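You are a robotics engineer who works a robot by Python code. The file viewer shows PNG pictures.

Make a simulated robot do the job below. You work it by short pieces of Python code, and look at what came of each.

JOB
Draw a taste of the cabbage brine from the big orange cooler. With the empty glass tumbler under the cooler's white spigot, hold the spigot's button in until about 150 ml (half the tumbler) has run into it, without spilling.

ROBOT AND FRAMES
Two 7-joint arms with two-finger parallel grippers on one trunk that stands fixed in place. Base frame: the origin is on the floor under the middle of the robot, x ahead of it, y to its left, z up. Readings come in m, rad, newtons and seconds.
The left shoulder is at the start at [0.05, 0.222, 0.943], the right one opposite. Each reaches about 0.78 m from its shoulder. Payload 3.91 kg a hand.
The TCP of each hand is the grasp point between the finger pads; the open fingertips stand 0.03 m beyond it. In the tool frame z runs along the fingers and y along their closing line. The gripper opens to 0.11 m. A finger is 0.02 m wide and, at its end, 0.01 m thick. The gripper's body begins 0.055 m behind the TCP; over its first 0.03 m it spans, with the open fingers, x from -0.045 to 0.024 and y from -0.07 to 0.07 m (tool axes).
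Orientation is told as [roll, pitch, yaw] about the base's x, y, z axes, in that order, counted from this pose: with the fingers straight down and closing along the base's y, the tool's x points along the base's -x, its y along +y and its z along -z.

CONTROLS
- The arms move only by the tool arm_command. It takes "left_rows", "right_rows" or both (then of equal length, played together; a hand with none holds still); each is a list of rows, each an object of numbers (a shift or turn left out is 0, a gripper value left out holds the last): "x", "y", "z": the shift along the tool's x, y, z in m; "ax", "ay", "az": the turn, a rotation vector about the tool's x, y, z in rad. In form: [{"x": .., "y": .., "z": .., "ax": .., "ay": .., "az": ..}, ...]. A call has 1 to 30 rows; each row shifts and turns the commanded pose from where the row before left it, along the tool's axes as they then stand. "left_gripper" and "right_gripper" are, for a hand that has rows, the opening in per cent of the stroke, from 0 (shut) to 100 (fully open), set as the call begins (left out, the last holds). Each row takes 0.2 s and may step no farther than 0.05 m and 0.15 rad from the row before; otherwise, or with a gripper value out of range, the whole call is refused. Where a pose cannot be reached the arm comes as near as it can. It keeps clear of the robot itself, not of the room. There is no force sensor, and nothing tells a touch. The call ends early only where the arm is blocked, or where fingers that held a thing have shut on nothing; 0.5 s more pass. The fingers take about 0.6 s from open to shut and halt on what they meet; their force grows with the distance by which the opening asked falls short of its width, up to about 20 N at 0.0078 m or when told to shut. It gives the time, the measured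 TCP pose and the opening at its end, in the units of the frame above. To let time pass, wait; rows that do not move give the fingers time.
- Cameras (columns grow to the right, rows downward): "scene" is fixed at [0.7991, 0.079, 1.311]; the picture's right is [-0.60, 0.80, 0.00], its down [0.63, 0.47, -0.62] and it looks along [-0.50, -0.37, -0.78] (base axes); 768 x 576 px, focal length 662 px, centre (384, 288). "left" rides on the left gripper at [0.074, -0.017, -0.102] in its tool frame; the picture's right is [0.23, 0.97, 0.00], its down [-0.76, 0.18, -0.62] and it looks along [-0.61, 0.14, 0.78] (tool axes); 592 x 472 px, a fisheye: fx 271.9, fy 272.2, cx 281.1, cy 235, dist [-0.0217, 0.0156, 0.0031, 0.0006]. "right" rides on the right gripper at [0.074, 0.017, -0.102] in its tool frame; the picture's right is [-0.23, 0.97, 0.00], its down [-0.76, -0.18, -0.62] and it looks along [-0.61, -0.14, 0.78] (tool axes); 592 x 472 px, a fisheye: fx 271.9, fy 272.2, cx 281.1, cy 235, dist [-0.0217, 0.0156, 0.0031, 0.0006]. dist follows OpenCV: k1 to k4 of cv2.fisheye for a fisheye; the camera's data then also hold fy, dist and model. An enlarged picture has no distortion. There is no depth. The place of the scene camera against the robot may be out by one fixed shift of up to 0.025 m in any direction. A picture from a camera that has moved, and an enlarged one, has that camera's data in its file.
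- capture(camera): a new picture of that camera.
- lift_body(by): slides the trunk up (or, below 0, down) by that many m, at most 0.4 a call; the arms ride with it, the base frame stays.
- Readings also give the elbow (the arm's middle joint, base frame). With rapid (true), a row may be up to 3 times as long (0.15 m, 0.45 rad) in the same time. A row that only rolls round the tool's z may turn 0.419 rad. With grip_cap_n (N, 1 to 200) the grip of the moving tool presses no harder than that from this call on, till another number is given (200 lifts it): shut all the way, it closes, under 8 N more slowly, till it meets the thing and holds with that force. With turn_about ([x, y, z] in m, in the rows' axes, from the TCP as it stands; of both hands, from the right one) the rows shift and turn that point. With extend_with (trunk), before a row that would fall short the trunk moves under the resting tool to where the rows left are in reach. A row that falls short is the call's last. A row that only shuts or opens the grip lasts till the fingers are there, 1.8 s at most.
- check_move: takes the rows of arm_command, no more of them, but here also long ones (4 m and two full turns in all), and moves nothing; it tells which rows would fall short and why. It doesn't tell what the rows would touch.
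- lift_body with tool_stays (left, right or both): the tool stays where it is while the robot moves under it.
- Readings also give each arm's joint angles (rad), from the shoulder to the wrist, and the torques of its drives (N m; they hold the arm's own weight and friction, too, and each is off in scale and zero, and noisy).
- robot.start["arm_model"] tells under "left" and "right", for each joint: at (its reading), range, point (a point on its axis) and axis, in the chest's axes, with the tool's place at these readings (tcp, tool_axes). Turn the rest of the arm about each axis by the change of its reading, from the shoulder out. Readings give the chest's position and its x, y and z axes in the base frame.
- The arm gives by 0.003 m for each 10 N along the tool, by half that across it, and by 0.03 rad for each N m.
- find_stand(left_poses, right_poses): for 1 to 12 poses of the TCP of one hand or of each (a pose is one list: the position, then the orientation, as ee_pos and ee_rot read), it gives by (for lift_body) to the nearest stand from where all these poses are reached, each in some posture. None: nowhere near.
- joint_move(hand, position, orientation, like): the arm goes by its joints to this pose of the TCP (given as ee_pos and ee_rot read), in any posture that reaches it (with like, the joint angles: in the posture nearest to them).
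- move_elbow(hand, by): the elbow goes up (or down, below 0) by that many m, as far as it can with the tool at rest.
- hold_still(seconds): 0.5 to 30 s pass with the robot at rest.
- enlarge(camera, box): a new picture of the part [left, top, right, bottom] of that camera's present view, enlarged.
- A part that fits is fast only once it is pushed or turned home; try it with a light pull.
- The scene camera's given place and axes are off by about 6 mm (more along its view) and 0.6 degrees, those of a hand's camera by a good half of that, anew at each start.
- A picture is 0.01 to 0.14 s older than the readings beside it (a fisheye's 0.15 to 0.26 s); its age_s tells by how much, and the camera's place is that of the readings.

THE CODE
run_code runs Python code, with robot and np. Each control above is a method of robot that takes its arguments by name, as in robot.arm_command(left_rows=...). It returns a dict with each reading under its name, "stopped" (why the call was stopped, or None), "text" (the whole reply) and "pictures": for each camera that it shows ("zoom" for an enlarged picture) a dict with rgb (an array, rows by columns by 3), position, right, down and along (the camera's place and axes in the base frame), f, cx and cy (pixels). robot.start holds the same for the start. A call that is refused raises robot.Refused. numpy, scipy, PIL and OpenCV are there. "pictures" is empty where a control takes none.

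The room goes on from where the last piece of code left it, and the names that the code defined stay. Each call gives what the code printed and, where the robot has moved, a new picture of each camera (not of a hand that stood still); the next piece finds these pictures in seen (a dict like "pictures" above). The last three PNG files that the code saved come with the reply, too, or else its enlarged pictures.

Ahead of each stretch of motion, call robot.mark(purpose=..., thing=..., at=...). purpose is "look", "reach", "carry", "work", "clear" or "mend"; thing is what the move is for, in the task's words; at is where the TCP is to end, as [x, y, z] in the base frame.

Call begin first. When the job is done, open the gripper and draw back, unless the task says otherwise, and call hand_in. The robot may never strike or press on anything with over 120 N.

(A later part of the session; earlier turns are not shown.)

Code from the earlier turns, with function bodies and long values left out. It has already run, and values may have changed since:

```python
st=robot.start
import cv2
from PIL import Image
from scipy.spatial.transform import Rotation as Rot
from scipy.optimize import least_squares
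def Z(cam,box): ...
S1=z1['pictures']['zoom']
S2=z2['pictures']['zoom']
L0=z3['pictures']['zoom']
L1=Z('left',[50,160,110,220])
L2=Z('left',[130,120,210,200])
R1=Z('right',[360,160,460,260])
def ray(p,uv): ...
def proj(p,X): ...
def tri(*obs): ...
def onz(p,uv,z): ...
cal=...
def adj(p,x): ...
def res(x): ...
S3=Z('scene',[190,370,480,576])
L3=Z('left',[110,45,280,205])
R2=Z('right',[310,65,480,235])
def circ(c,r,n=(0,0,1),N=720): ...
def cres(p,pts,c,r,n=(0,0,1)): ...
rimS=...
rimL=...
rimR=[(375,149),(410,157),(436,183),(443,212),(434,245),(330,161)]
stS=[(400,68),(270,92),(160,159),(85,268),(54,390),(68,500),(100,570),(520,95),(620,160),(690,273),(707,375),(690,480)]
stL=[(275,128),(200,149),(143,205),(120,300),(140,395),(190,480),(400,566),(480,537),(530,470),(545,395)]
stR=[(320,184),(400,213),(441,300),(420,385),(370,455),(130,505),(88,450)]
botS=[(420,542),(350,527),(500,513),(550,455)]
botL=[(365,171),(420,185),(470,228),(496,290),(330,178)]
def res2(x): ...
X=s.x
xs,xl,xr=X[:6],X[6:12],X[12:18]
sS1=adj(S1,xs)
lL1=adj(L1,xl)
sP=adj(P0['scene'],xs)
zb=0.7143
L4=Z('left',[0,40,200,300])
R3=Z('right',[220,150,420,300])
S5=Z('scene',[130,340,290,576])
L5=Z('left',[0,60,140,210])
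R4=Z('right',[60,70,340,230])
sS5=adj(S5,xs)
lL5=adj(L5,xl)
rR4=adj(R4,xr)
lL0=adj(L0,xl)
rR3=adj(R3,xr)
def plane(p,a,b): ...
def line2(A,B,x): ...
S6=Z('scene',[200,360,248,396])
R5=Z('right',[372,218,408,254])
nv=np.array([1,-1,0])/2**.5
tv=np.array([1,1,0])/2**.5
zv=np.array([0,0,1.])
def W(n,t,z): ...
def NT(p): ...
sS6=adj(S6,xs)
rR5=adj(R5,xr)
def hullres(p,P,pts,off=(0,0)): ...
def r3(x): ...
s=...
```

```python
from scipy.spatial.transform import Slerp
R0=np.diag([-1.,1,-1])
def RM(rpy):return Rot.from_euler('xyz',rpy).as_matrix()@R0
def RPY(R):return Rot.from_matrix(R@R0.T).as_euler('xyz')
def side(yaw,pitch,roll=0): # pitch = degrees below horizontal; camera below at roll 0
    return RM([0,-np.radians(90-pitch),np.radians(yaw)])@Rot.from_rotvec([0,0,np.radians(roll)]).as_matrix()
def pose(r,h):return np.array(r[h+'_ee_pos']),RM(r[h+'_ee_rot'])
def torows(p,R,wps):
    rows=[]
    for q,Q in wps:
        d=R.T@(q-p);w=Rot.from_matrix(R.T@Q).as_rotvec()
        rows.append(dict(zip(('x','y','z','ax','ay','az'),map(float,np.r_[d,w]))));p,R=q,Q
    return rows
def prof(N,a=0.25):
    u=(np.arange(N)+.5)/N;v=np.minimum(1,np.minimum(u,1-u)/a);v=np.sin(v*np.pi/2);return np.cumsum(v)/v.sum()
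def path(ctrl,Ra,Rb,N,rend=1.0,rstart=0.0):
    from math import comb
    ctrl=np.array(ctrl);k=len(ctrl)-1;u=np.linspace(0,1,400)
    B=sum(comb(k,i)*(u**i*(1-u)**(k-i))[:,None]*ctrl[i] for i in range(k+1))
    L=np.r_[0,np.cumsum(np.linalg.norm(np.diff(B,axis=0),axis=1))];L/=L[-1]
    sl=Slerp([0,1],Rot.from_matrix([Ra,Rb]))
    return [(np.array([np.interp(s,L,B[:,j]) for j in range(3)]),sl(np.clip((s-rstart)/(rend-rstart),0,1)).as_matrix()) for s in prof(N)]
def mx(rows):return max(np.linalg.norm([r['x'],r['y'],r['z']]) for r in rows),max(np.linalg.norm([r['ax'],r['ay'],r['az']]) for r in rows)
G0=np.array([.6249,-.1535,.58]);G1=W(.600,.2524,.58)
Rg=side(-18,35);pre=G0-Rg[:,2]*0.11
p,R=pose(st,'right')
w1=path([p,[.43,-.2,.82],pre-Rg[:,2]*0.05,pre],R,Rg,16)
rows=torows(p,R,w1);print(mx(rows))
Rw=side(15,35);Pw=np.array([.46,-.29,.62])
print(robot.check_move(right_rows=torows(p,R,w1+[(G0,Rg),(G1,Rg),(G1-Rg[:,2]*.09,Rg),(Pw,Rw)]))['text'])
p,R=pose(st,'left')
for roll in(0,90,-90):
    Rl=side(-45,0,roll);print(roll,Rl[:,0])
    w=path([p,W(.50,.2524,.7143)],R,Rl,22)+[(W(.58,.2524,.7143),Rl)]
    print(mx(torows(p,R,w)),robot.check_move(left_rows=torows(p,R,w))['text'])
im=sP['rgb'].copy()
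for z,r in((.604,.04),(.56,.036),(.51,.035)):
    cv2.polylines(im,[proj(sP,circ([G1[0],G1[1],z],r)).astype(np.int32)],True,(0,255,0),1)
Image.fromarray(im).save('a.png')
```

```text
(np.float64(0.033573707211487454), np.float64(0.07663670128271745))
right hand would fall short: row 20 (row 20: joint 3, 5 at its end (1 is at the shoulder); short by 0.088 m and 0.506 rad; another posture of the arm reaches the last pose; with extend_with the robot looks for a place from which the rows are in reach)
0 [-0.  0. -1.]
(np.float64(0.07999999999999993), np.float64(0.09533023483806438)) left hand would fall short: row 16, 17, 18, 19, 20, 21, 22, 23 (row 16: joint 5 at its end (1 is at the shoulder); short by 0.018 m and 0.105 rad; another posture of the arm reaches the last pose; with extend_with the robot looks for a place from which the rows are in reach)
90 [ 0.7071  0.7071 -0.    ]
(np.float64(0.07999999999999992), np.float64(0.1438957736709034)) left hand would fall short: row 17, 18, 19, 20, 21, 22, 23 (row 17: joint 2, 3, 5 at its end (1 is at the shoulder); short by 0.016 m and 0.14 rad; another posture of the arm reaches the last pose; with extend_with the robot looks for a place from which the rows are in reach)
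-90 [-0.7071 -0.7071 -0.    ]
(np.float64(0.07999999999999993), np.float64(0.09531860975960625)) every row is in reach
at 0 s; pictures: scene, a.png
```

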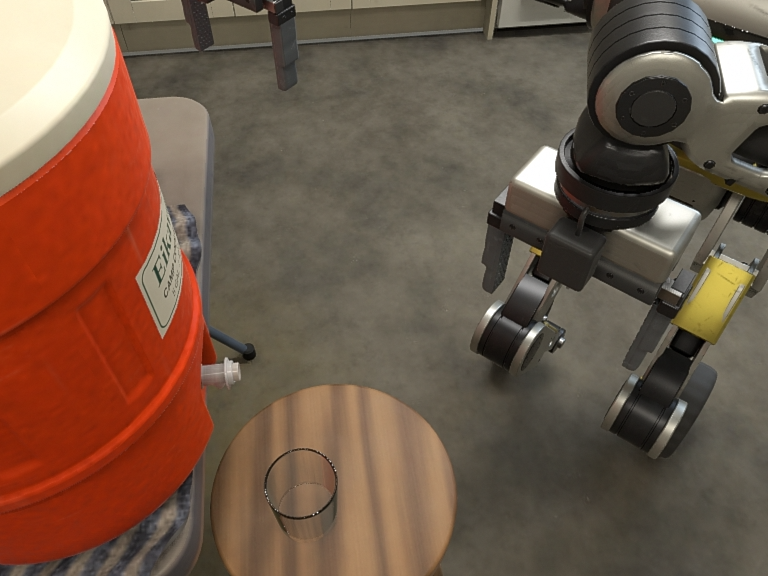

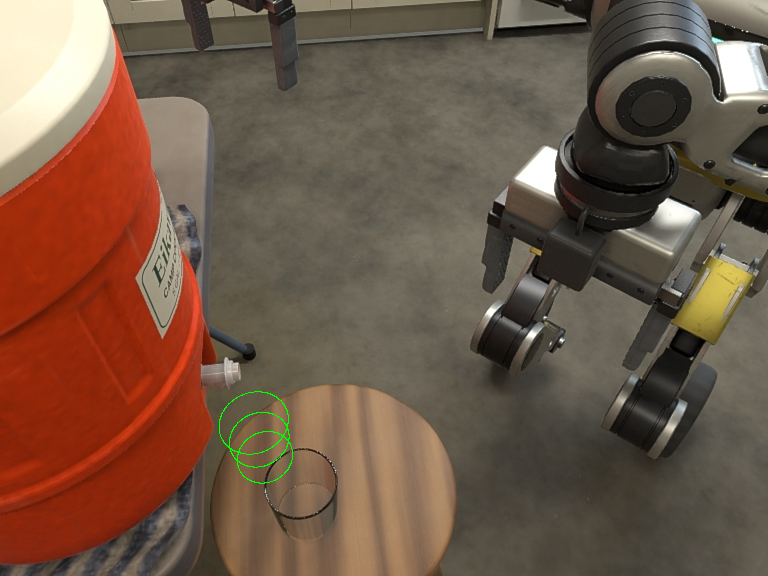

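```python
AM=st['arm_model']
def fk(h,q,ch=np.array([0,-.0005,.9439])):
    m=AM[h];Rr=np.eye(3);t=np.zeros(3);pts=[]
    for i in range(7):
        a=np.array(m['axis'][i]);pt=np.array(m['point'][i]);pts.append(Rr@pt+t+ch)
        Q=Rot.from_rotvec(a/np.linalg.norm(a)*(q[i]-m['at'][i])).as_matrix()
        t=t+Rr@(pt-Q@pt);Rr=Rr@Q
    return Rr@np.array(m['tcp'])+t+ch,Rr@np.array(m['tool_axes']).T,pts
def ik(h,p,R,q0,wc=0.002):
    lo,hi=np.array(AM[h]['range']).T
    def f(q):
        a,b,_=fk(h,q);return np.r_[a-p,0.3*Rot.from_matrix(b@R.T).as_rotvec(),wc*((q-(lo+hi)/2)/(hi-lo)*2)**3,0.001*(q-q0)]
    s=least_squares(f,np.clip(q0,lo+1e-3,hi-1e-3),bounds=(lo,hi));return s.x,np.linalg.norm(s.fun[:6])
p,R=pose(st,'right')
for yaw,pit in((-18,35),(-10,35),(-15,42)):
    Rg=side(yaw,pit);pre=G0-Rg[:,2]*0.11
    w1=path([p,[.43,-.2,.82],pre-Rg[:,2]*0.05,pre],R,Rg,16)
    q=np.array(st['right_joint angles'])
    for a,b in w1[::3]:q,e=ik('right',a,b,q)
    print(yaw,pit)
    for a,b in[(pre,Rg),(G0,Rg),(G1,Rg),(G1-Rg[:,2]*.09,Rg),(np.array([.47,-.30,.62]),side(10,40))]:
        q,e=ik('right',a,b,q);print('  ',q.round(2),round(e,4),fk('right',q)[2][3])
    for Pw,Rw in((np.array([.47,-.30,.62]),side(10,40)),(np.array([.46,-.29,.61]),side(0,40)),(np.array([.46,-.29,.60]),side(0,45))):
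        w3=path([G1,G1-Rg[:,2]*.12,Pw],Rg,Rw,8,rstart=.3)
        print('  ',robot.check_move(right_rows=torows(p,R,w1+[(G0,Rg),(G1,Rg)]+w3))['text'])
p,R=pose(st,'left')
for roll in(-90,-135):
    Rl=side(-45,0,roll);q=np.array(st['left_joint angles'])
    for a,b in path([p,W(.50,.2524,.7143)],R,Rl,8)+[(W(.58,.2524,.7143),Rl)]:
        q,e=ik('left',a,b,q);print(roll,q.round(2),round(e,4),fk('left',q)[2][3])
```

```text
-18 35
   [ 1.5   0.35 -2.14  1.7  -2.71  1.36 -1.01] 0.0 [ 0.3334 -0.3103  0.9129]
   [ 1.33  0.26 -2.12  1.17 -2.75  1.01 -1.12] 0.0 [ 0.331  -0.2828  0.8639]
   [ 1.4   0.5  -2.23  1.37 -2.86  0.94 -1.02] 0.0001 [ 0.3124 -0.3526  0.8867]
   [ 1.52  0.63 -2.23  1.8  -2.86  1.22 -1.  ] 0.0 [ 0.2995 -0.3845  0.92  ]
   [ 0.44  1.2  -0.97  1.97 -2.86  0.62 -2.1 ] 0.0001 [ 0.1126 -0.4941  0.8371]
   right hand would fall short: row 22, 23, 24, 25, 26 (row 22: joint 3, 5 at its end (1 is at the shoulder); short by 0.015 m and 0.07 rad; another posture of the arm reaches the last pose; with extend_with the robot looks for a place from which the rows are in reach)
   right hand would fall short: row 23, 24, 25, 26 (row 23: joint 3, 5 at its end (1 is at the shoulder); short by 0.028 m and 0.07 rad; another posture of the arm reaches the last pose; with extend_with the robot looks for a place from which the rows are in reach)
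   right hand would fall short: row 23, 24, 25, 26 (row 23: joint 3, 5 at its end (1 is at the shoulder); short by 0.019 m and 0.052 rad; another posture of the arm reaches the last pose; with extend_with the robot looks for a place from which the rows are in reach)
-10 35
   [ 1.45  0.5  -2.08  1.78 -2.86  1.27 -1.14] 0.0 [ 0.3167 -0.3493  0.9008]
   [ 1.31  0.34 -2.07  1.23 -2.86  0.91 -1.19] 0.0 [ 0.3241 -0.3058  0.8606]
   [ 1.57  0.39 -2.57  1.39 -2.86  0.78 -0.79] 0.0092 [ 0.3293 -0.3262  0.9278]
   [ 1.75  0.52 -2.57  1.84 -2.86  1.03 -0.81] 0.0111 [ 0.3126 -0.3605  0.9755]
   [ 0.44  1.2  -0.98  1.97 -2.86  0.62 -2.1 ] 0.0001 [ 0.1126 -0.4941  0.8371]
   right hand would fall short: row 18, 19, 20, 21, 22, 23, 24, 25, 26 (row 18: joint 3, 5 at its end (1 is at the shoulder); short by 0.023 m and 0.017 rad; another posture of the arm reaches the last pose; with extend_with the robot looks for a place from which the rows are in reach)
   right hand would fall short: row 18, 19, 20, 21, 22, 23, 24, 25, 26 (row 18: joint 3, 5 at its end (1 is at the shoulder); short by 0.023 m and 0.017 rad; another posture of the arm reaches the last pose; with extend_with the robot looks for a place from which the rows are in reach)
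   right hand would fall short: row 18, 19, 20, 21, 22, 23, 24, 25, 26 (row 18: joint 3, 5 at its end (1 is at the shoulder); short by 0.023 m and 0.017 rad; another posture of the arm reaches the last pose; with extend_with the robot looks for a place from which the rows are in reach)
-15 42
   [ 1.48  0.46 -2.    1.71 -2.62  1.27 -1.22] 0.0 [ 0.3227 -0.3388  0.9103]
   [ 1.31  0.32 -2.    1.18 -2.65  0.94 -1.34] 0.0 [ 0.3265 -0.299   0.862 ]
   [ 1.27  0.61 -1.92  1.37 -2.77  0.88 -1.39] 0.0 [ 0.2909 -0.3784  0.862 ]
   [ 1.34  0.78 -1.87  1.8  -2.78  1.16 -1.39] 0.0 [ 0.2674 -0.4185  0.8857]
   [ 0.44  1.2  -0.97  1.97 -2.86  0.62 -2.1 ] 0.0001 [ 0.1125 -0.4941  0.837 ]
   right hand would fall short: row 23, 24, 25, 26 (row 23: joint 5 at its end (1 is at the shoulder); short by 0.02 m and 0.07 rad; another posture of the arm reaches the last pose; with extend_with the robot looks for a place from which the rows are in reach)
   right hand would fall short: row 23, 24, 25, 26 (row 23: joint 5 at its end (1 is at the shoulder); short by 0.014 m and 0.035 rad; another posture of the arm reaches the last pose; with extend_with the robot looks for a place from which the rows are in reach)
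   right hand would fall short: row 24, 25, 26 (row 24: joint 5 at its end (1 is at the shoulder); short by 0.021 m and 0.052 rad; another posture of the arm reaches the last pose; with extend_with the robot looks for a place from which the rows are in reach)
-90 [ 1.92  0.23 -1.6   1.31 -1.24  1.62 -2.  ] 0.0 [0.3264 0.2691 1.0454]
-90 [ 1.85  0.29 -1.59  1.45 -1.33  1.35 -1.85] 0.0 [0.3293 0.289  1.0241]
-90 [ 1.72  0.35 -1.56  1.58 -1.53  1.08 -1.66] 0.0 [0.3335 0.3044 0.9857]
-90 [ 1.55  0.37 -1.54  1.66 -1.86  0.84 -1.42] 0.0 [0.335  0.3095 0.9395]
-90 [ 1.28  0.33 -1.42  1.68 -2.33  0.7  -1.18] 0.0 [0.3263 0.2995 0.863 ]
-90 [ 0.81  0.16 -1.07  1.59 -2.74  0.61 -1.28] 0.0 [0.2722 0.2523 0.7473]
-90 [ 0.45 -0.14 -0.72  1.4  -2.77  0.35 -1.77] 0.0 [0.1919 0.1674 0.6872]
-90 [ 0.4  -0.23 -0.66  1.29 -2.59  0.19 -2.04] 0.0 [0.1767 0.1429 0.6857]
-90 [ 0.83 -0.32 -1.    0.7  -2.02 -0.14 -2.15] 0.0 [0.2618 0.1119 0.7649]
-135 [ 1.92  0.22 -1.59  1.28 -1.22  1.63 -1.99] 0.0 [0.3272 0.268  1.0437]
-135 [ 1.83  0.29 -1.58  1.38 -1.22  1.37 -1.81] 0.0 [0.3312 0.2884 1.0175]
-135 [ 1.67  0.36 -1.52  1.49 -1.35  1.09 -1.59] 0.0 [0.3343 0.3068 0.9733]
-135 [ 1.5   0.39 -1.48  1.58 -1.57  0.79 -1.34] 0.0 [0.3325 0.3154 0.9245]
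-135 [ 1.25  0.36 -1.39  1.61 -2.    0.57 -0.98] 0.0 [0.3223 0.3071 0.8573]
-135 [ 0.8   0.17 -1.04  1.55 -2.48  0.52 -0.88] 0.0 [0.2702 0.2566 0.7457]
-135 [ 0.46 -0.13 -0.71  1.39 -2.62  0.34 -1.16] 0.0 [0.1936 0.1695 0.6877]
-135 [ 0.38 -0.25 -0.62  1.29 -2.5   0.21 -1.38] 0.0001 [0.1718 0.1367 0.6852]
-135 [ 0.85 -0.31 -1.06  0.7  -1.88 -0.17 -1.44] 0.0 [0.2662 0.115  0.7683]
at 0 s; pictures: scene
```

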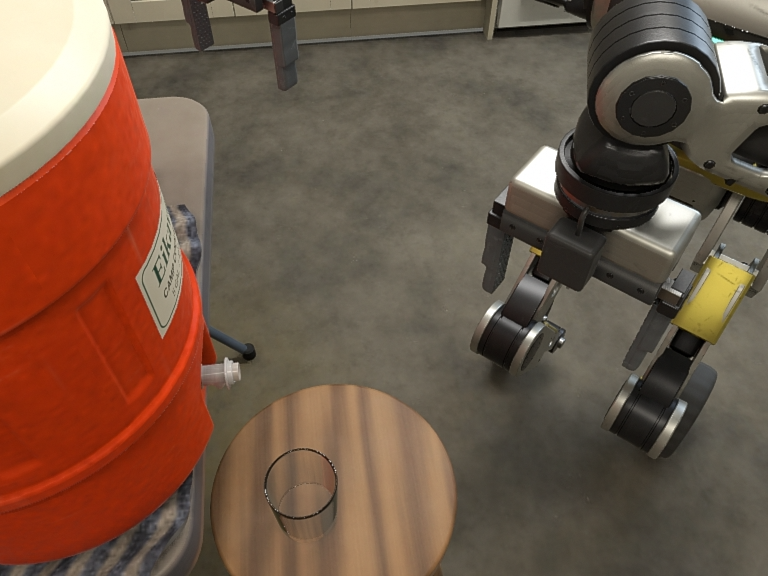

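```python
def ik2(h,p,R,q0):
    lo,hi=np.array(AM[h]['range']).T
    def f(q):
        a,b,_=fk(h,q);return np.r_[a-p,0.3*Rot.from_matrix(b@R.T).as_rotvec(),0.003*(q-q0)]
    s=least_squares(f,np.clip(q0,lo+1e-3,hi-1e-3),bounds=(lo,hi));return s.x,np.linalg.norm(s.fun[:6])
for dz in(.10,.15):
    D=np.array([0,0,dz]);print('dz',dz)
    p,R=pose(st,'right');p=p-D
    Rg=side(-18,38);pre=G0-Rg[:,2]*0.11
    q=np.array(st['right_joint angles'])
    for a,b in path([p,[.43,-.22,.74],pre-Rg[:,2]*0.04,pre],R,Rg,8):q,e=ik2('right',a+D,b,q)
    for a,b in[(pre,Rg),(G0,Rg),(G1,Rg),(G1-Rg[:,2]*.09,Rg),(np.array([.48,-.26,.62]),side(-4,38)),(np.array([.46,-.31,.61]),side(10,38))]:
        q,e=ik2('right',a+D,b,q);print('  ',q.round(2),round(e,4),fk('right',q)[2][3]-D)
    p,R=pose(st,'left');p=p-D
    for roll in(-90,0):
        Rl=side(-45,0,roll);q=np.array(st['left_joint angles'])
        for i,(a,b) in enumerate(path([p,W(.50,.2524,.7143)],R,Rl,10)+[(W(.58,.2524,.7143),Rl)]):
            q,e=ik2('left',a+D,b,q)
            if i%2==0:print(roll,q.round(2),round(e,4),fk('left',q)[2][3]-D)
```

```text
dz 0.1
   [ 1.59  0.49 -1.86  1.84 -2.54  1.48 -1.3 ] 0.0 [ 0.3212 -0.3469  0.843 ]
   [ 1.46  0.41 -1.9   1.42 -2.61  1.16 -1.39] 0.0 [ 0.3278 -0.3249  0.8067]
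   [ 1.49  0.69 -1.95  1.6  -2.67  1.07 -1.4 ] 0.0 [ 0.2893 -0.3987  0.817 ]
   [ 1.6   0.8  -1.92  1.97 -2.63  1.32 -1.36] 0.0 [ 0.271  -0.423   0.8433]
   [ 1.59  1.12 -2.01  2.2  -2.81  1.06 -1.52] 0.0 [ 0.1951 -0.4833  0.8387]
   [ 1.63  1.41 -2.08  2.17 -2.77  0.61 -1.88] 0.0001 [ 0.1141 -0.514   0.8377]
-90 [ 1.77  0.2  -1.33  1.28 -1.45  1.83 -1.99] 0.0 [0.3388 0.2605 0.9076]
-90 [ 1.64  0.28 -1.27  1.47 -1.58  1.49 -1.78] 0.0 [0.3403 0.2849 0.8699]
-90 [ 1.45  0.32 -1.25  1.65 -1.89  1.09 -1.5 ] 0.0 [0.337  0.298  0.8157]
-90 [ 1.16  0.25 -1.18  1.7  -2.47  0.79 -1.17] 0.0 [0.3212 0.2772 0.7329]
-90 [ 0.52 -0.23 -0.64  1.55 -2.86  0.58 -1.7 ] 0.0003 [0.2059 0.1429 0.6021]
-90 [ 0.75 -0.4  -0.62  1.02 -2.86  0.26 -1.68] 0.0001 [0.2459 0.0947 0.6583]
0 [ 1.78  0.19 -1.35  1.3  -1.48  1.83 -2.02] 0.0 [0.3384 0.2586 0.9106]
0 [ 1.72  0.23 -1.37  1.55 -1.74  1.54 -1.99] 0.0 [0.3401 0.2713 0.892 ]
0 [ 1.62  0.25 -1.45  1.73 -2.16  1.23 -1.91] 0.0 [0.3428 0.2763 0.8594]
0 [ 1.43  0.22 -1.52  1.74 -2.75  0.95 -1.79] 0.0 [0.342  0.2677 0.8039]
0 [ 0.63 -0.11 -0.76  1.54 -2.86  0.55 -3.  ] 0.0207 [0.2349 0.1767 0.6142]
0 [ 0.85 -0.31 -0.79  0.99 -2.86  0.23 -3.  ] 0.0115 [0.2692 0.118  0.6702]
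dz 0.15
   [ 1.7   0.51 -1.82  1.87 -2.42  1.51 -1.35] 0.0 [ 0.3177 -0.3506  0.8247]
   [ 1.57  0.44 -1.89  1.49 -2.51  1.21 -1.44] 0.0 [ 0.3269 -0.3334  0.7866]
   [ 1.6   0.73 -1.93  1.67 -2.57  1.12 -1.48] 0.0 [ 0.2844 -0.4072  0.7933]
   [ 1.72  0.82 -1.89  2.01 -2.5   1.36 -1.43] 0.0 [ 0.2652 -0.4277  0.8197]
   [ 1.72  1.16 -1.97  2.25 -2.63  1.11 -1.63] 0.0 [ 0.1846 -0.4886  0.8067]
   [ 1.74  1.47 -2.01  2.23 -2.5   0.69 -2.1 ] 0.0001 [ 0.0978 -0.5171  0.7934]
-90 [ 1.78  0.19 -1.33  1.28 -1.45  1.83 -1.99] 0.0 [0.3386 0.2601 0.8586]
-90 [ 1.66  0.27 -1.26  1.45 -1.56  1.51 -1.78] 0.0 [0.3401 0.2826 0.827 ]
-90 [ 1.5   0.31 -1.23  1.63 -1.84  1.13 -1.51] 0.0 [0.3388 0.2951 0.7803]
-90 [ 1.25  0.25 -1.17  1.7  -2.39  0.84 -1.16] 0.0 [0.3305 0.2764 0.7084]
-90 [ 0.54 -0.34 -0.54  1.6  -2.86  0.73 -1.8 ] 0.0012 [0.2073 0.1127 0.5651]
-90 [ 0.82 -0.4  -0.61  1.09 -2.86  0.39 -1.62] 0.0044 [0.2588 0.0949 0.6228]
0 [ 1.79  0.19 -1.35  1.3  -1.47  1.84 -2.02] 0.0 [0.3382 0.2582 0.8616]
0 [ 1.74  0.23 -1.36  1.53 -1.72  1.55 -2.  ] 0.0 [0.3393 0.2694 0.8488]
0 [ 1.66  0.24 -1.42  1.71 -2.11  1.25 -1.93] 0.0 [0.3421 0.2745 0.8231]
0 [ 1.51  0.22 -1.48  1.75 -2.65  0.97 -1.83] 0.0 [0.3443 0.2672 0.7769]
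0 [ 0.69 -0.15 -0.71  1.59 -2.86  0.68 -3.  ] 0.0187 [0.2477 0.1643 0.5781]
0 [ 0.9  -0.32 -0.74  1.07 -2.86  0.36 -3.  ] 0.0103 [0.2771 0.1143 0.6331]
at 0 s; pictures: none, as the robot has not moved
```

```python
rng=np.random.default_rng(0);D=np.array([0,0,.12]);lo,hi=np.array(AM['left']['range']).T
for roll in(-90,180,90):
    Rl=side(-45,0,roll);sol=[]
    for k in range(14):
        q,e=ik('left',W(.50,.2524,.7143)+D,Rl,rng.uniform(lo,hi));
        for _ in range(3):q,e=ik('left',W(.50,.2524,.7143)+D,Rl,q)
        if e<1e-3 and not any(np.abs(q-s_).max()<.5 for s_ in sol):
            sol.append(q);q2,e2=ik2('left',W(.58,.2524,.7143)+D,Rl,q)
            print(roll,q.round(2),fk('left',q)[2][3]-D,'->',q2.round(2),round(e2,4))
```

```text
-90 [ 1.34  0.12 -1.67  1.53  2.75  0.66  0.21] [0.3397 0.2391 0.7553] -> [ 1.33 -0.13 -1.61  1.05  2.67  0.44  0.29] 0.0001
-90 [ 0.46 -0.35 -0.55  1.53 -2.86  0.56 -1.84] [0.1888 0.1105 0.5844] -> [ 0.78 -0.4  -0.62  1.05 -2.86  0.32 -1.66] 0.0018
-90 [ 0.71 -0.07 -0.9   1.54  0.   -0.5   2.07] [0.2528 0.1854 0.6083] -> [ 0.89 -0.28 -0.87  1.05 -0.   -0.3   2.08] 0.0001
180 [ 0.46 -0.35 -0.54  1.54  0.28 -0.56  2.86] [0.1875 0.1088 0.5845] -> [ 0.77 -0.4  -0.61  1.06  0.32 -0.32  3.  ] 0.0043
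180 [ 1.15  0.12 -1.43  1.54 -0.33 -0.59 -1.68] [0.3229 0.2379 0.7047] -> [ 1.18 -0.15 -1.37  1.05 -0.41 -0.37 -1.62] 0.0001
180 [ 0.46 -0.35 -0.55  1.54 -2.86  0.56 -0.27] [0.1886 0.1102 0.5845] -> [ 0.78 -0.4  -0.62  1.05 -2.86  0.32 -0.09] 0.0019
90 [ 1.19  0.13 -1.49  1.54 -0.35 -0.6  -0.04] [0.3275 0.2393 0.7159] -> [ 1.22 -0.14 -1.43  1.05 -0.43 -0.38  0.03] 0.0001
90 [ 1.05  0.1  -1.31  1.54  2.86  0.56  2.85] [0.311  0.2325 0.6799] -> [ 1.11 -0.16 -1.26  1.05  2.8   0.34  2.89] 0.0001
90 [ 0.9   0.05 -1.13  1.54 -0.18 -0.52 -0.6 ] [0.289  0.2177 0.6455] -> [ 1.01 -0.21 -1.09  1.05 -0.22 -0.31 -0.58] 0.0001
at 0 s; pictures: none, as the robot has not moved
```

```python
Rg=side(-18,38);pre=G0-Rg[:,2]*0.11
robot.mark(purpose='reach',thing='glass tumbler',at=[float(v) for v in G0])
r=robot.lift_body(by=-0.12);print(r['text'])
p,R=pose(r,'right')
w1=path([p,[.43,-.22,.76],pre-Rg[:,2]*0.04,pre],R,Rg,12)
rows=torows(p,R,w1);print(mx(rows))
Pw=np.array([.46,-.30,.605]);Rw=side(8,38)
w3=path([G1,G1-Rg[:,2]*.13,Pw],Rg,Rw,8,rstart=.3)
c=robot.check_move(right_rows=torows(p,R,w1+[(G0,Rg),(G1,Rg)]+w3))['text'];print(c)
if 'every row' in c:
    r=robot.arm_command(right_rows=rows,right_gripper=100);print(r['text'])
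```

```text
time_s: 2.0
left_ee_pos: [0.4743, 0.0183, 0.7931]
left_ee_rot: [0.001, 0.0, 0.001]
left_grip_width: 0.1098
left_joint angles: [1.792, 0.178, -1.347, 1.253, -1.438, 1.885, -2.019]
left_joint torques: [15.5, 0.11, 5.15, -0.05, -0.04, -0.09, -0.03]
left_elbow: [0.3373, 0.2535, 0.8921]
right_ee_pos: [0.3951, -0.3946, 0.8181]
right_ee_rot: [0.0, 0.0, -0.001]
right_grip_width: 0.1101
right_joint angles: [2.084, 1.225, -1.595, 1.646, -1.349, 2.011, -2.672]
right_joint torques: [8.81, -3.74, 5.51, -0.52, -0.09, 0.03, 0.0]
right_elbow: [0.1562, -0.4971, 0.8813]
trunk travel left (down, up): [-0.065, 0.417]
chest position: [0.0005, -0.0011, 0.8216]
chest axes: [[1.0, 0.0, -0.0001], [0.0, 1.0, 0.0], [0.0001, 0.0, 1.0]]
(np.float64(0.03687327332212421), np.float64(0.09697305231976724))
every row is in reach
time_s: 4.7
left_ee_pos: [0.4751, 0.0182, 0.7942]
left_ee_rot: [0.001, 0.0, 0.001]
left_grip_width: 0.1098
left_joint angles: [1.791, 0.178, -1.349, 1.255, -1.438, 1.883, -2.019]
left_joint torques: [15.7, -0.23, 5.34, -0.67, 0.06, 0.0, -0.08]
left_elbow: [0.3387, 0.2544, 0.89]
right_ee_pos: [0.5413, -0.1279, 0.6448]
right_ee_rot: [-0.004, -0.903, -0.31]
right_grip_width: 0.1101
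right_joint angles: [1.651, 0.501, -1.866, 1.864, -2.478, 1.482, -1.306]
right_joint torques: [12.96, 0.16, 6.11, 0.37, -0.84, 0.2, -0.07]
right_elbow: [0.3186, -0.351, 0.8378]
right joints allow a turn about the tool's z of: [4.712, -2.094]
trunk travel left (down, up): [-0.065, 0.417]
chest position: [0.0006, -0.0011, 0.822]
chest axes: [[1.0, 0.0, -0.0002], [0.0, 1.0, 0.0], [0.0002, 0.0, 1.0]]
at 5 s; pictures: scene, right, left
```

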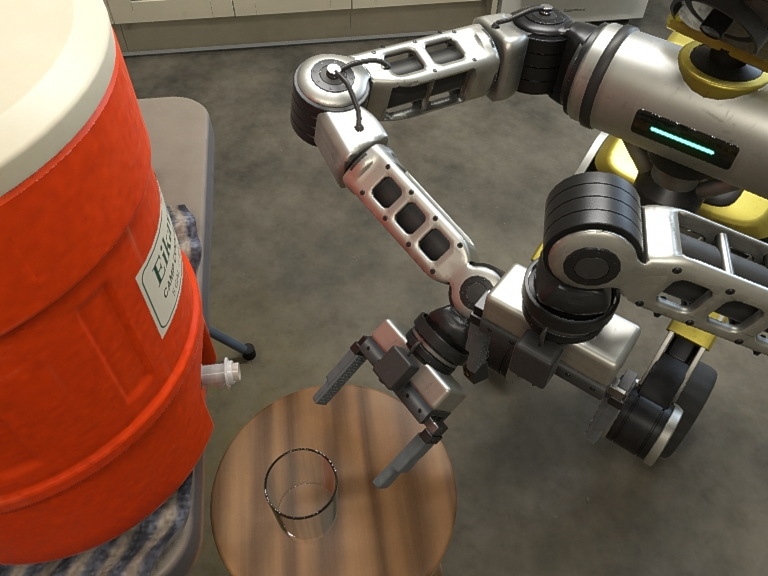

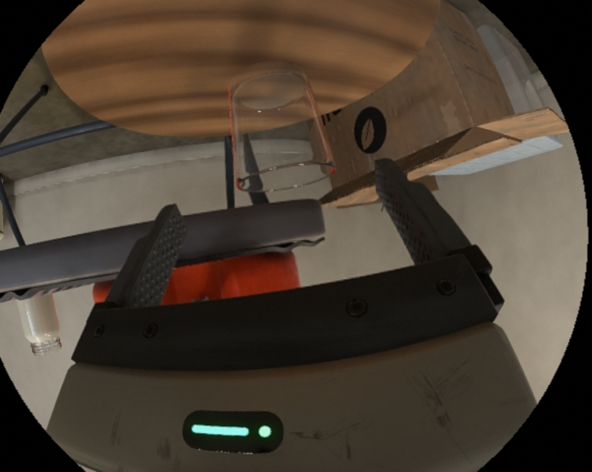

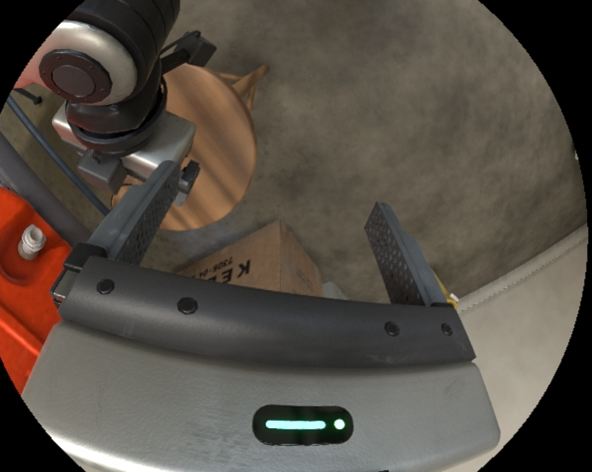

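```python
P1=dict(seen);r_pre=r
R6=Z('right',[205,50,355,200]);L6=Z('left',[5,215,61,271]);S8=Z('scene',[290,370,450,490])
print(pre,RPY(Rg))
print(proj(R6,[.6249,-.1535,.6041]),proj(R6,[.6249,-.1535,.508]),proj(adj(L6,xl),[.6016,-.2446,.7143]))
```

```text
[ 0.5425 -0.1267  0.6477] [ 0.     -0.9076 -0.3142]
[323.0656 516.3971] [257.7596 152.7449] [371.659  234.0739]
at 5 s; pictures: 042_zoom.png, 043_zoom.png, 044_zoom.png
```

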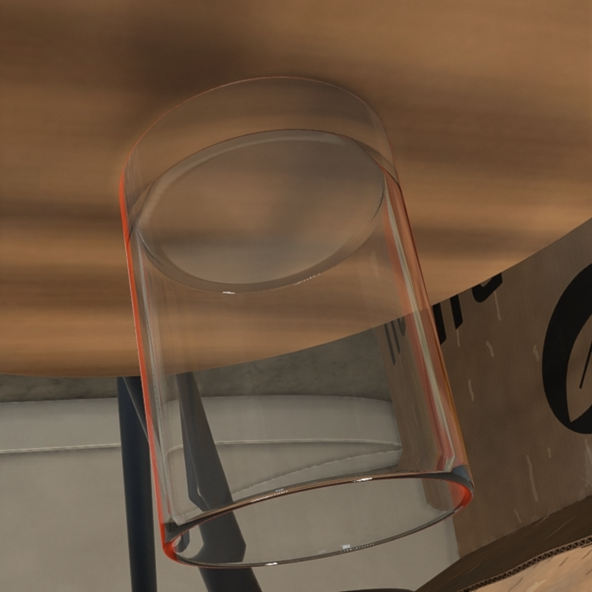

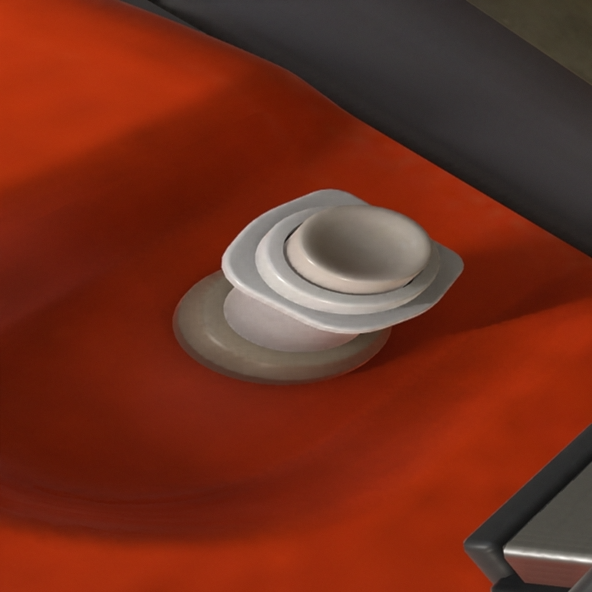

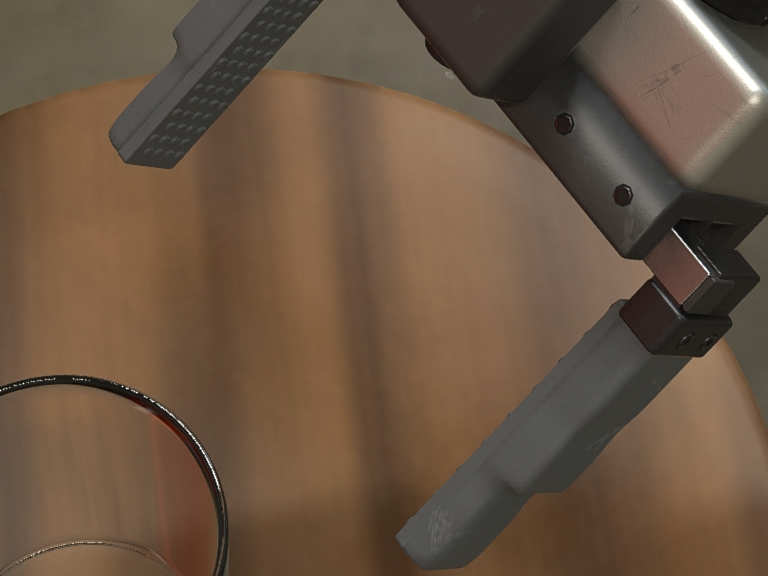

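```python
def adjc(p,x):
    M=np.array([p['right'],p['down'],p['along']]).T
    return adj(p,np.r_[M@x[:3],M@x[3:]])
p,R=pose(r_pre,'right')
cal+=[(S8,(126,163),p+R@[-.01,-.055,.03]),(S8,(172,169),p+R@[.01,-.055,.03]),(S8,(395,537),p+R@[-.01,.055,.03])]
rimR6=[(163,548),(180,562),(240,567),(330,555),(400,535),(455,511),(473,490)]
rimR6n=[(200,517),(280,491),(360,477),(430,473)]
botR6=[(275,76),(200,94),(150,128),(330,85),(370,108)]
inR6=[(300,129),(230,139),(170,170),(137,225),(160,272),(229,292),(310,280),(365,240),(385,190),(360,145)]
inS=[(420,253),(350,274),(300,325),(282,385),(490,270),(530,305)]
def res3(x):
    a=x[:6];b=x[6:12];c=x[12:18];g=x[18:22];s_=x[22:26];rb=x[26];bt=x[27:30];zb_,zi,ri=x[30:33]
    r=[res(a),b[:3]/0.002,b[3:]/0.004,c[:3]/0.002,c[3:]/0.004]
    r+=[cres(adj(S2,a),rimS,g[:3],g[3])/2,cres(adjc(L2,b),rimL,g[:3],g[3])/2,cres(adjc(R1,c),rimR,g[:3],g[3])/2,cres(adjc(R6,c),rimR6+rimR6n,g[:3],g[3])/2]
    r+=[cres(adj(S3,a),stS,s_[:3],s_[3])/3,cres(adjc(L3,b),stL,s_[:3],s_[3])/3,cres(adjc(R2,c),stR,s_[:3],s_[3])/3]
    cb=[g[0],g[1],zb_];ci=[g[0],g[1],zi]
    r+=[cres(adj(S2,a),botS,cb,rb)/5,cres(adjc(L2,b),botL,cb,rb)/5,cres(adjc(R6,c),botR6,cb,rb)/2,cres(adjc(R6,c),inR6,ci,ri)/2,cres(adj(S2,a),inS,ci,ri)/4]
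    r+=[(proj(adj(S1,a),bt)-(444,268))/3,(proj(adjc(L1,b),bt)-(376,277))/3,(proj(adjc(L6,b),bt)-(365,243))/4]
    return np.concatenate(r)
s=least_squares(res3,np.r_[xs,np.zeros(12),X[18:30],.508,.52,.033],x_scale=0.01);X=s.x
print('scene',X[:6]);print('left',X[6:12]);print('right',X[12:18]);print('rim',X[18:22]);print('stool',X[22:26]);print('rb',X[26],'btn',X[27:30],NT(X[27:30]),'zb,zi,ri',X[30:]);print(s.fun.round(1))
xs,xl,xr=X[:6],X[6:12],X[12:18]
```

```text
scene [ 0.0033  0.0123 -0.0102 -0.0025  0.0091  0.0023]
left [ 0.0002  0.0003  0.0032 -0.0017  0.0046  0.0014]
right [ 0.0034  0.0006  0.0005  0.0024 -0.004   0.0049]
rim [ 0.6248 -0.1524  0.6071  0.0402]
stool [ 0.5836 -0.1463  0.5112  0.1509]
rb 0.034875432297757344 btn [ 0.6019 -0.2428  0.7172] [0.5973 0.2539 0.7172] zb,zi,ri [0.5166 0.5272 0.033 ]
[ 0.8  0.8  1.1  0.5 -0.9 -0.5 -0.4  0.4  0.3 -0.1 -1.  -0.2  0.   1.1
  0.6  1.  -1.1 -0.3  0.2  0.8 -0.7 -0.3  1.1  0.3  0.1  0.1  1.6 -0.4
  1.1  0.3  1.7  0.3  0.3  0.6 -1.   1.2  0.3  1.4 -0.6 -0.7 -0.6 -0.4
  1.   1.1 -1.3 -0.3  0.1 -0.6  0.7 -0.1 -1.1 -0.1  0.4  0.5  0.3 -0.7
  0.5  0.7 -0.2 -0.1  1.3  0.4 -0.8 -0.1  0.4 -0.4 -0.3  0.2  1.3  1.5
  0.6  0.1 -1.1  0.8  0.7  0.3  0.2 -0.  -0.1  0.4 -1.  -0.6 -0.1  0.5
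 -0.7 -0.1 -0.3 -0.3  0.2  0.4 -0.1 -0.2 -0.2  0.4  1.9 -0.4 -0.4 -0.9
 -0.1  1.3  0.2  0.2  0.1  0.7 -0.1  0.1  0.3  0.2  0.2  0.4  0.2  0.1
 -0.1 -0.   0.1  0.7  0.2 -0.5 -0.5 -0.4  0.8  0.5  0.2 -1.4 -0.7  0.5
  2.2  0.  -1.8  0.6  0.1  0.5  0.7  0.5 -0.3 -0.2 -0.2 -0.7  0.3  0.8
  0.4 -0.8]
at 5 s; pictures: none, as the robot has not moved
```

```python
fw=np.array([np.cos(np.radians(-18)),np.sin(np.radians(-18)),0])
G0=np.array([.6248,-.1527,.581])-0.003*fw
robot.mark(purpose='reach',thing='glass tumbler',at=[float(v) for v in G0])
p,R=pose(r_pre,'right')
r=robot.arm_command(right_rows=torows(p,R,path([p,G0],R,Rg,6)));print(r['right_ee_pos'],r['right_ee_rot'],r['stopped'],G0)
if r['stopped'] is None and np.linalg.norm(np.array(r['right_ee_pos'])-G0)<.005:
    r=robot.arm_command(right_rows=[{}],right_gripper=0,grip_cap_n=16);print(r['text'])
r_g=r
```

```text
[0.6223, -0.151, 0.5834] [-0.004, -0.912, -0.313] None [ 0.6219 -0.1518  0.581 ]
time_s: 7.8
left_ee_pos: [0.475, 0.0182, 0.7942]
left_ee_rot: [0.001, 0.0, 0.001]
left_grip_width: 0.1098
left_joint angles: [1.791, 0.178, -1.349, 1.255, -1.438, 1.883, -2.019]
left_joint torques: [15.74, -0.47, 5.32, -0.51, 0.08, 0.0, -0.08]
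left_elbow: [0.3387, 0.2544, 0.89]
right_ee_pos: [0.6226, -0.1504, 0.584]
right_ee_rot: [-0.003, -0.912, -0.313]
right_grip_width: 0.0782
right_joint angles: [1.52, 0.424, -1.916, 1.466, -2.566, 1.19, -1.389]
right_joint torques: [14.4, 0.13, 5.92, -0.19, -0.8, 0.21, 0.0]
right_elbow: [0.3304, -0.3295, 0.8027]
right joints allow a turn about the tool's z of: [4.712, -1.92]
trunk travel left (down, up): [-0.065, 0.417]
chest position: [0.0005, -0.0011, 0.822]
chest axes: [[1.0, 0.0, 0.0], [0.0, 1.0, 0.0], [0.0, 0.0, 1.0]]
at 8 s; pictures: scene, right
```

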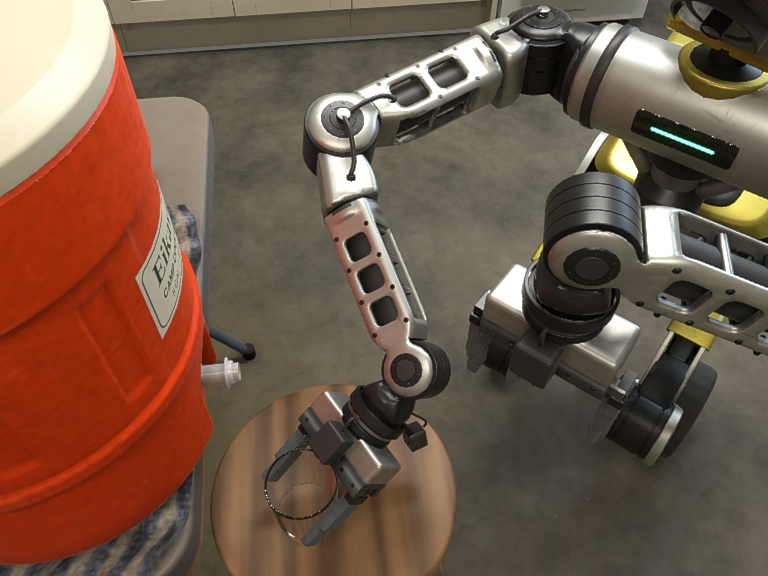

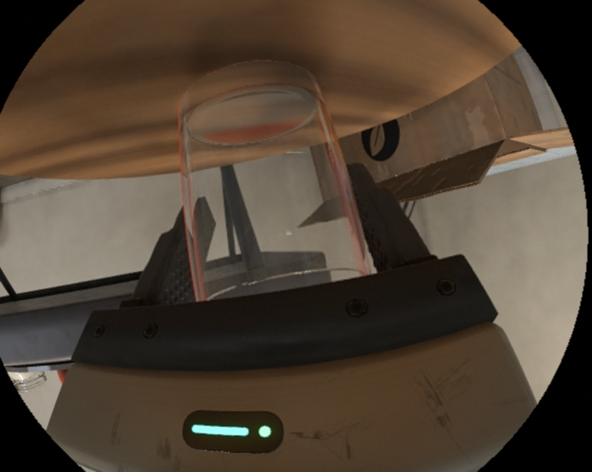

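```python
def ov(p,items,name,flip=False):
    im=np.ascontiguousarray(p['rgb']).copy()
    for P in items:
        uv=proj(p,P)
        for u in uv[::max(1,len(uv)//60)]:cv2.circle(im,(int(round(u[0])),int(round(u[1]))),1,(0,255,0),-1)
    Image.fromarray(im[::-1,::-1] if flip else im).save(name)
def glass(c):return [circ([c[0],c[1],.6071],.0402),circ([c[0],c[1],.5166],.0349),circ([c[0],c[1],.5272],.033)]
S9=Z('scene',[220,410,420,560]);ov(adj(S9,xs),glass(X[18:20]),'a.png')
edge=[np.array([W(.651,t,z) for t in np.linspace(-.2,.38,60)]) for z in(.62,.66)]
ov(adjc(seen['right'],xr),glass(X[18:20])+edge,'b.png');ov(adjc(P1['right'],xr),edge,'c.png')
```

```text
at 8 s; pictures: a.png, b.png, c.png
```

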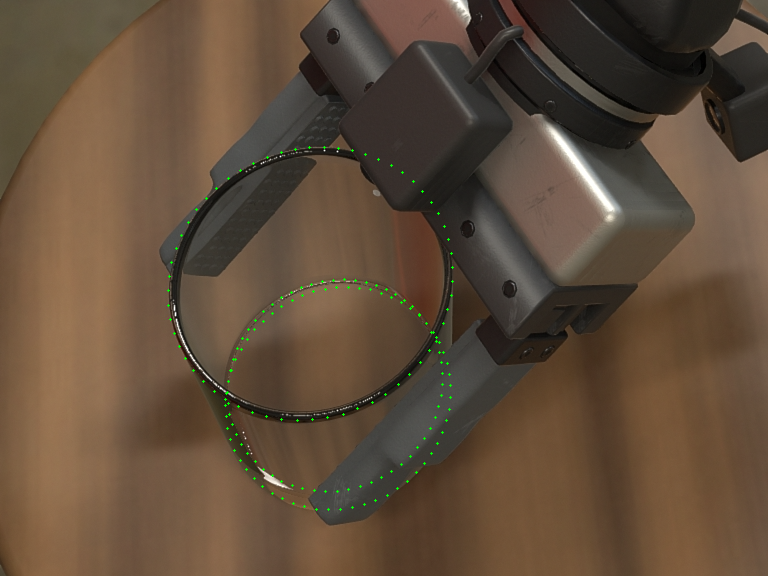

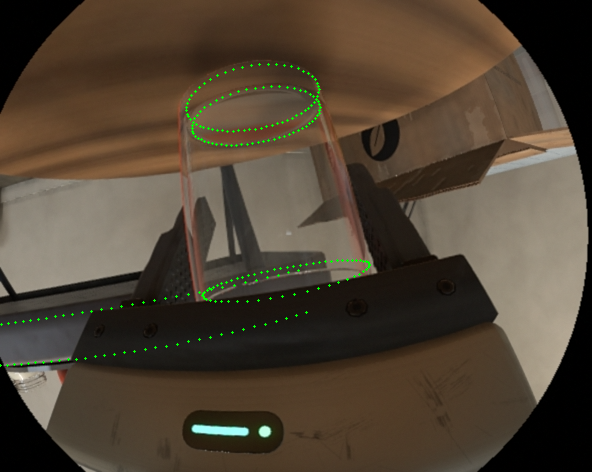

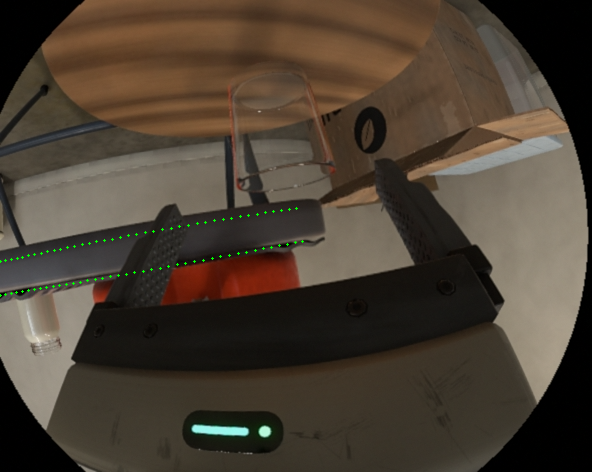

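```python
p,R=pose(r_g,'right')
d=W(.599,.2535,0)-np.array([.6243,-.1520,0]);G1=p+d
robot.mark(purpose='carry',thing='glass tumbler',at=[float(v) for v in G1])
w=path([p,p+[0,0,.022],G1+[0,0,.022],G1-[0,0,.0005]],R,R,9)
r=robot.arm_command(right_rows=torows(p,R,w));print(r['text'],G1);r_pl=r
S10=Z('scene',[180,350,380,500]);ov(adj(S10,xs),glass(W(.599,.2535,0)),'a.png')
```

```text
time_s: 10.1
left_ee_pos: [0.4751, 0.0181, 0.7942]
left_ee_rot: [0.001, 0.0, 0.001]
left_grip_width: 0.1098
left_joint angles: [1.791, 0.178, -1.349, 1.255, -1.438, 1.883, -2.019]
left_joint torques: [15.72, -0.68, 5.35, -0.38, 0.07, -0.02, -0.07]
left_elbow: [0.3387, 0.2544, 0.89]
right_ee_pos: [0.6003, -0.2437, 0.5826]
right_ee_rot: [-0.003, -0.912, -0.313]
right_grip_width: 0.0781
right_joint angles: [1.548, 0.71, -1.953, 1.649, -2.634, 1.101, -1.419]
right_joint torques: [13.99, -0.5, 6.41, -0.75, -0.95, 0.31, -0.05]
right_elbow: [0.2875, -0.402, 0.811]
right joints allow a turn about the tool's z of: [4.887, -1.92]
trunk travel left (down, up): [-0.065, 0.417]
chest position: [0.0006, -0.0011, 0.822]
chest axes: [[1.0, 0.0, -0.0002], [0.0, 1.0, 0.0001], [0.0002, -0.0001, 1.0]] [ 0.6011 -0.2427  0.584 ]
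at 10 s; pictures: scene, right, a.png
```

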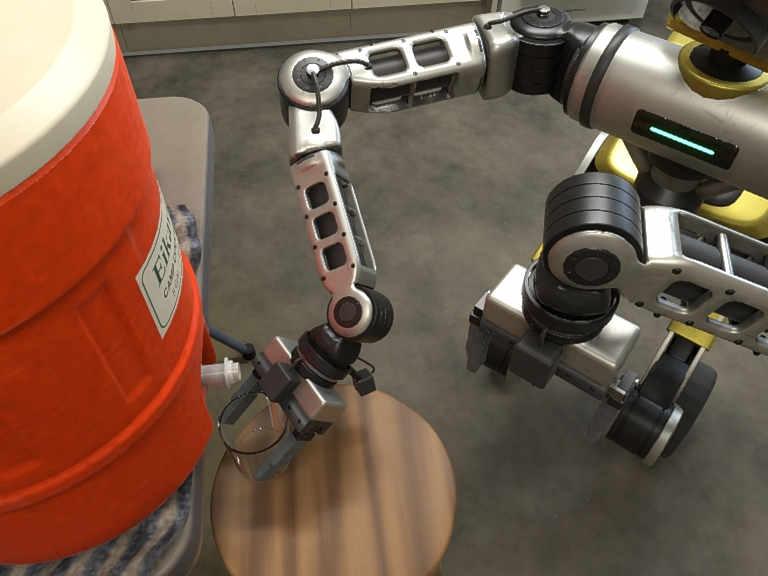

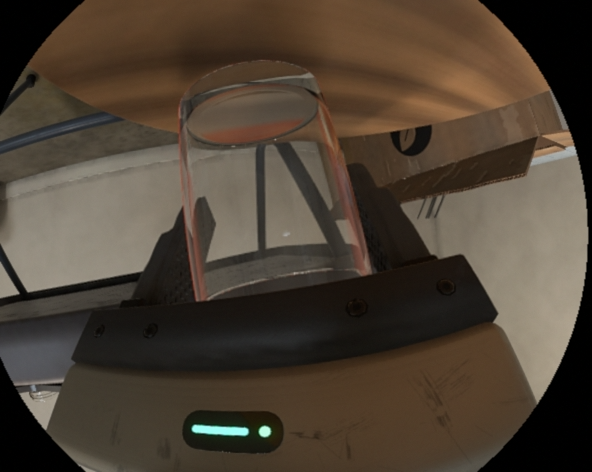

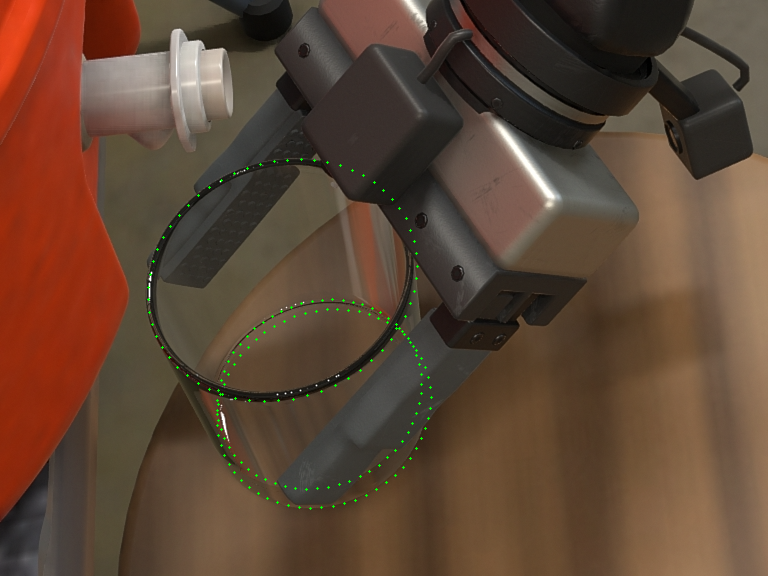

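```python
p,R=pose(r_pl,'right');GC=W(.5995,.253,0)
Pw=np.array([.455,-.285,.605]);Rw=side(15,36)
w3=path([p,p-fw*.10+[0,0,.025],p-fw*.14+[0,0,.025],Pw],R,Rw,9,rstart=.35)
cl=[]
for a,b in w3:
    pts=np.array([a+b@[x,y,z] for x in(-.01,.01) for y in(-.055,.055) for z in np.linspace(-.05,.03,9)])
    cl.append(np.linalg.norm(pts[:,:2]-GC[:2],axis=1).min()-.04)
rows=torows(p,R,w3);c=robot.check_move(right_rows=rows)['text'];print(np.array(cl),mx(rows),c)
if 'every row' in c and min(cl)>.01:
    robot.mark(purpose='clear',thing='glass tumbler',at=[float(v) for v in Pw])
    r=robot.arm_command(right_rows=[{},{}]+rows,right_gripper=100);print(r['text']);r_w=r
```

```text
[0.0146 0.0148 0.0216 0.0346 0.0496 0.0672 0.081  0.091  0.0946] (np.float64(0.025832866550300385), np.float64(0.11990225974764133)) every row is in reach
time_s: 12.9
left_ee_pos: [0.4751, 0.0182, 0.7942]
left_ee_rot: [0.001, 0.0, 0.001]
left_grip_width: 0.1098
left_joint angles: [1.791, 0.178, -1.347, 1.255, -1.44, 1.883, -2.019]
left_joint torques: [16.16, -1.07, 5.33, -0.52, 0.03, 0.0, -0.09]
left_elbow: [0.3387, 0.2544, 0.89]
right_ee_pos: [0.4548, -0.2845, 0.6048]
right_ee_rot: [0.003, -0.943, 0.264]
right_grip_width: 0.11
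right_joint angles: [1.569, 1.424, -1.991, 2.218, -2.765, 0.581, -1.939]
right_joint torques: [7.42, -0.59, 5.62, 1.11, -0.33, -0.08, -0.03]
right_elbow: [0.112, -0.5137, 0.8112]
right joints allow a turn about the tool's z of: [5.061, -1.222]
trunk travel left (down, up): [-0.065, 0.417]
chest position: [0.0005, -0.0011, 0.8217]
chest axes: [[1.0, 0.0, -0.0001], [0.0, 1.0, 0.0], [0.0001, 0.0, 1.0]]
at 13 s; pictures: scene, right
```

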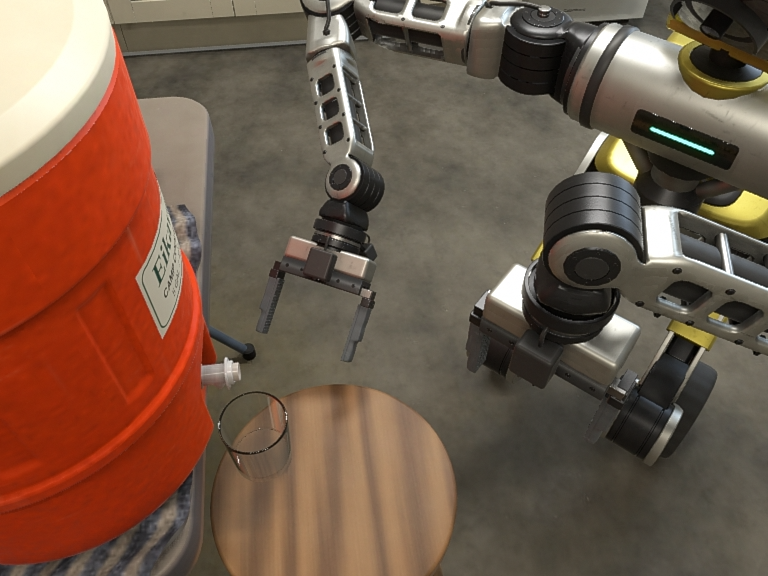

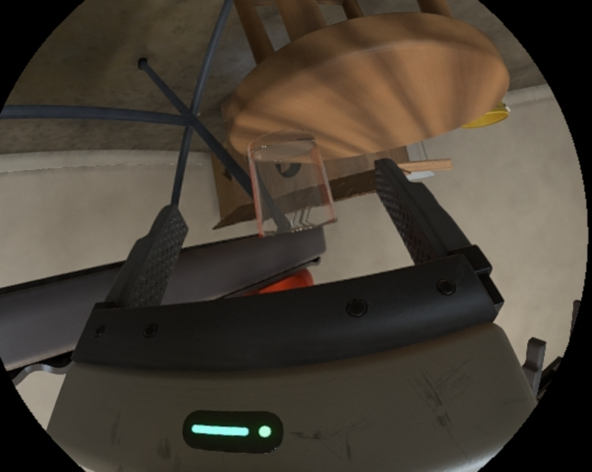

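```python
ch=np.array(r_w['chest position']);D=np.array([0,-.0005,.9439])-ch
Rl=side(-45,0,90);PP=W(.485,.2535,.716)
q0=np.array(r_w['left_joint angles'])
q1,e=ik2('left',PP+D,Rl,np.array([1.3,.13,-1.6,1.54,-.4,-.65,.1]));print(q1,e)
for s_ in np.linspace(0,1,9):
    a,b,pts=fk('left',q0+(q1-q0)*s_,ch);print(a,NT(a),'cam',NT(a+b@[.074,-.017,-.102]),'elb',pts[3])
print(RPY(Rl),np.abs(RM(RPY(Rl))-Rl).max())
```

```text
[ 1.2948  0.1759 -1.6021  1.618  -0.3576 -0.6727  0.1046] 6.498420085873933e-06
[0.4754 0.0169 0.7922] [0.3242 0.3481 0.7922] cam [0.2837 0.2836 0.894 ] elb [0.3387 0.2546 0.8907]
[ 0.4647 -0.0486  0.7649] [0.363  0.2942 0.7649] cam [0.3184 0.2498 0.8754] elb [0.3426 0.2544 0.8721]
[ 0.4495 -0.1081  0.7554] [0.3943 0.2414 0.7554] cam [0.3502 0.2245 0.8735] elb [0.3452 0.2543 0.8533]
[ 0.4384 -0.1562  0.7601] [0.4205 0.1996 0.7601] cam [0.3787 0.217  0.8789] elb [0.3467 0.2541 0.8343]
[ 0.438  -0.1894  0.7715] [0.4436 0.1758 0.7715] cam [0.4026 0.2302 0.8789] elb [0.3469 0.2539 0.8153]
[ 0.4507 -0.2062  0.7802] [0.4645 0.1729 0.7802] cam [0.4188 0.2588 0.862 ] elb [0.3459 0.2538 0.7963]
[ 0.4741 -0.2068  0.7769] [0.4814 0.189  0.7769] cam [0.423  0.2921 0.8231] elb [0.3436 0.2537 0.7774]
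[ 0.501  -0.192   0.7558] [0.4901 0.2185 0.7558] cam [0.4113 0.3179 0.7655] elb [0.3402 0.2536 0.7587]
[ 0.5222 -0.1637  0.716 ] [0.485  0.2535 0.716 ] cam [0.383  0.3275 0.699 ] elb [0.3356 0.2536 0.7403]
[ 1.5708  0.     -2.3562] 2.220446049250313e-16
at 13 s; pictures: none, as the robot has not moved
```

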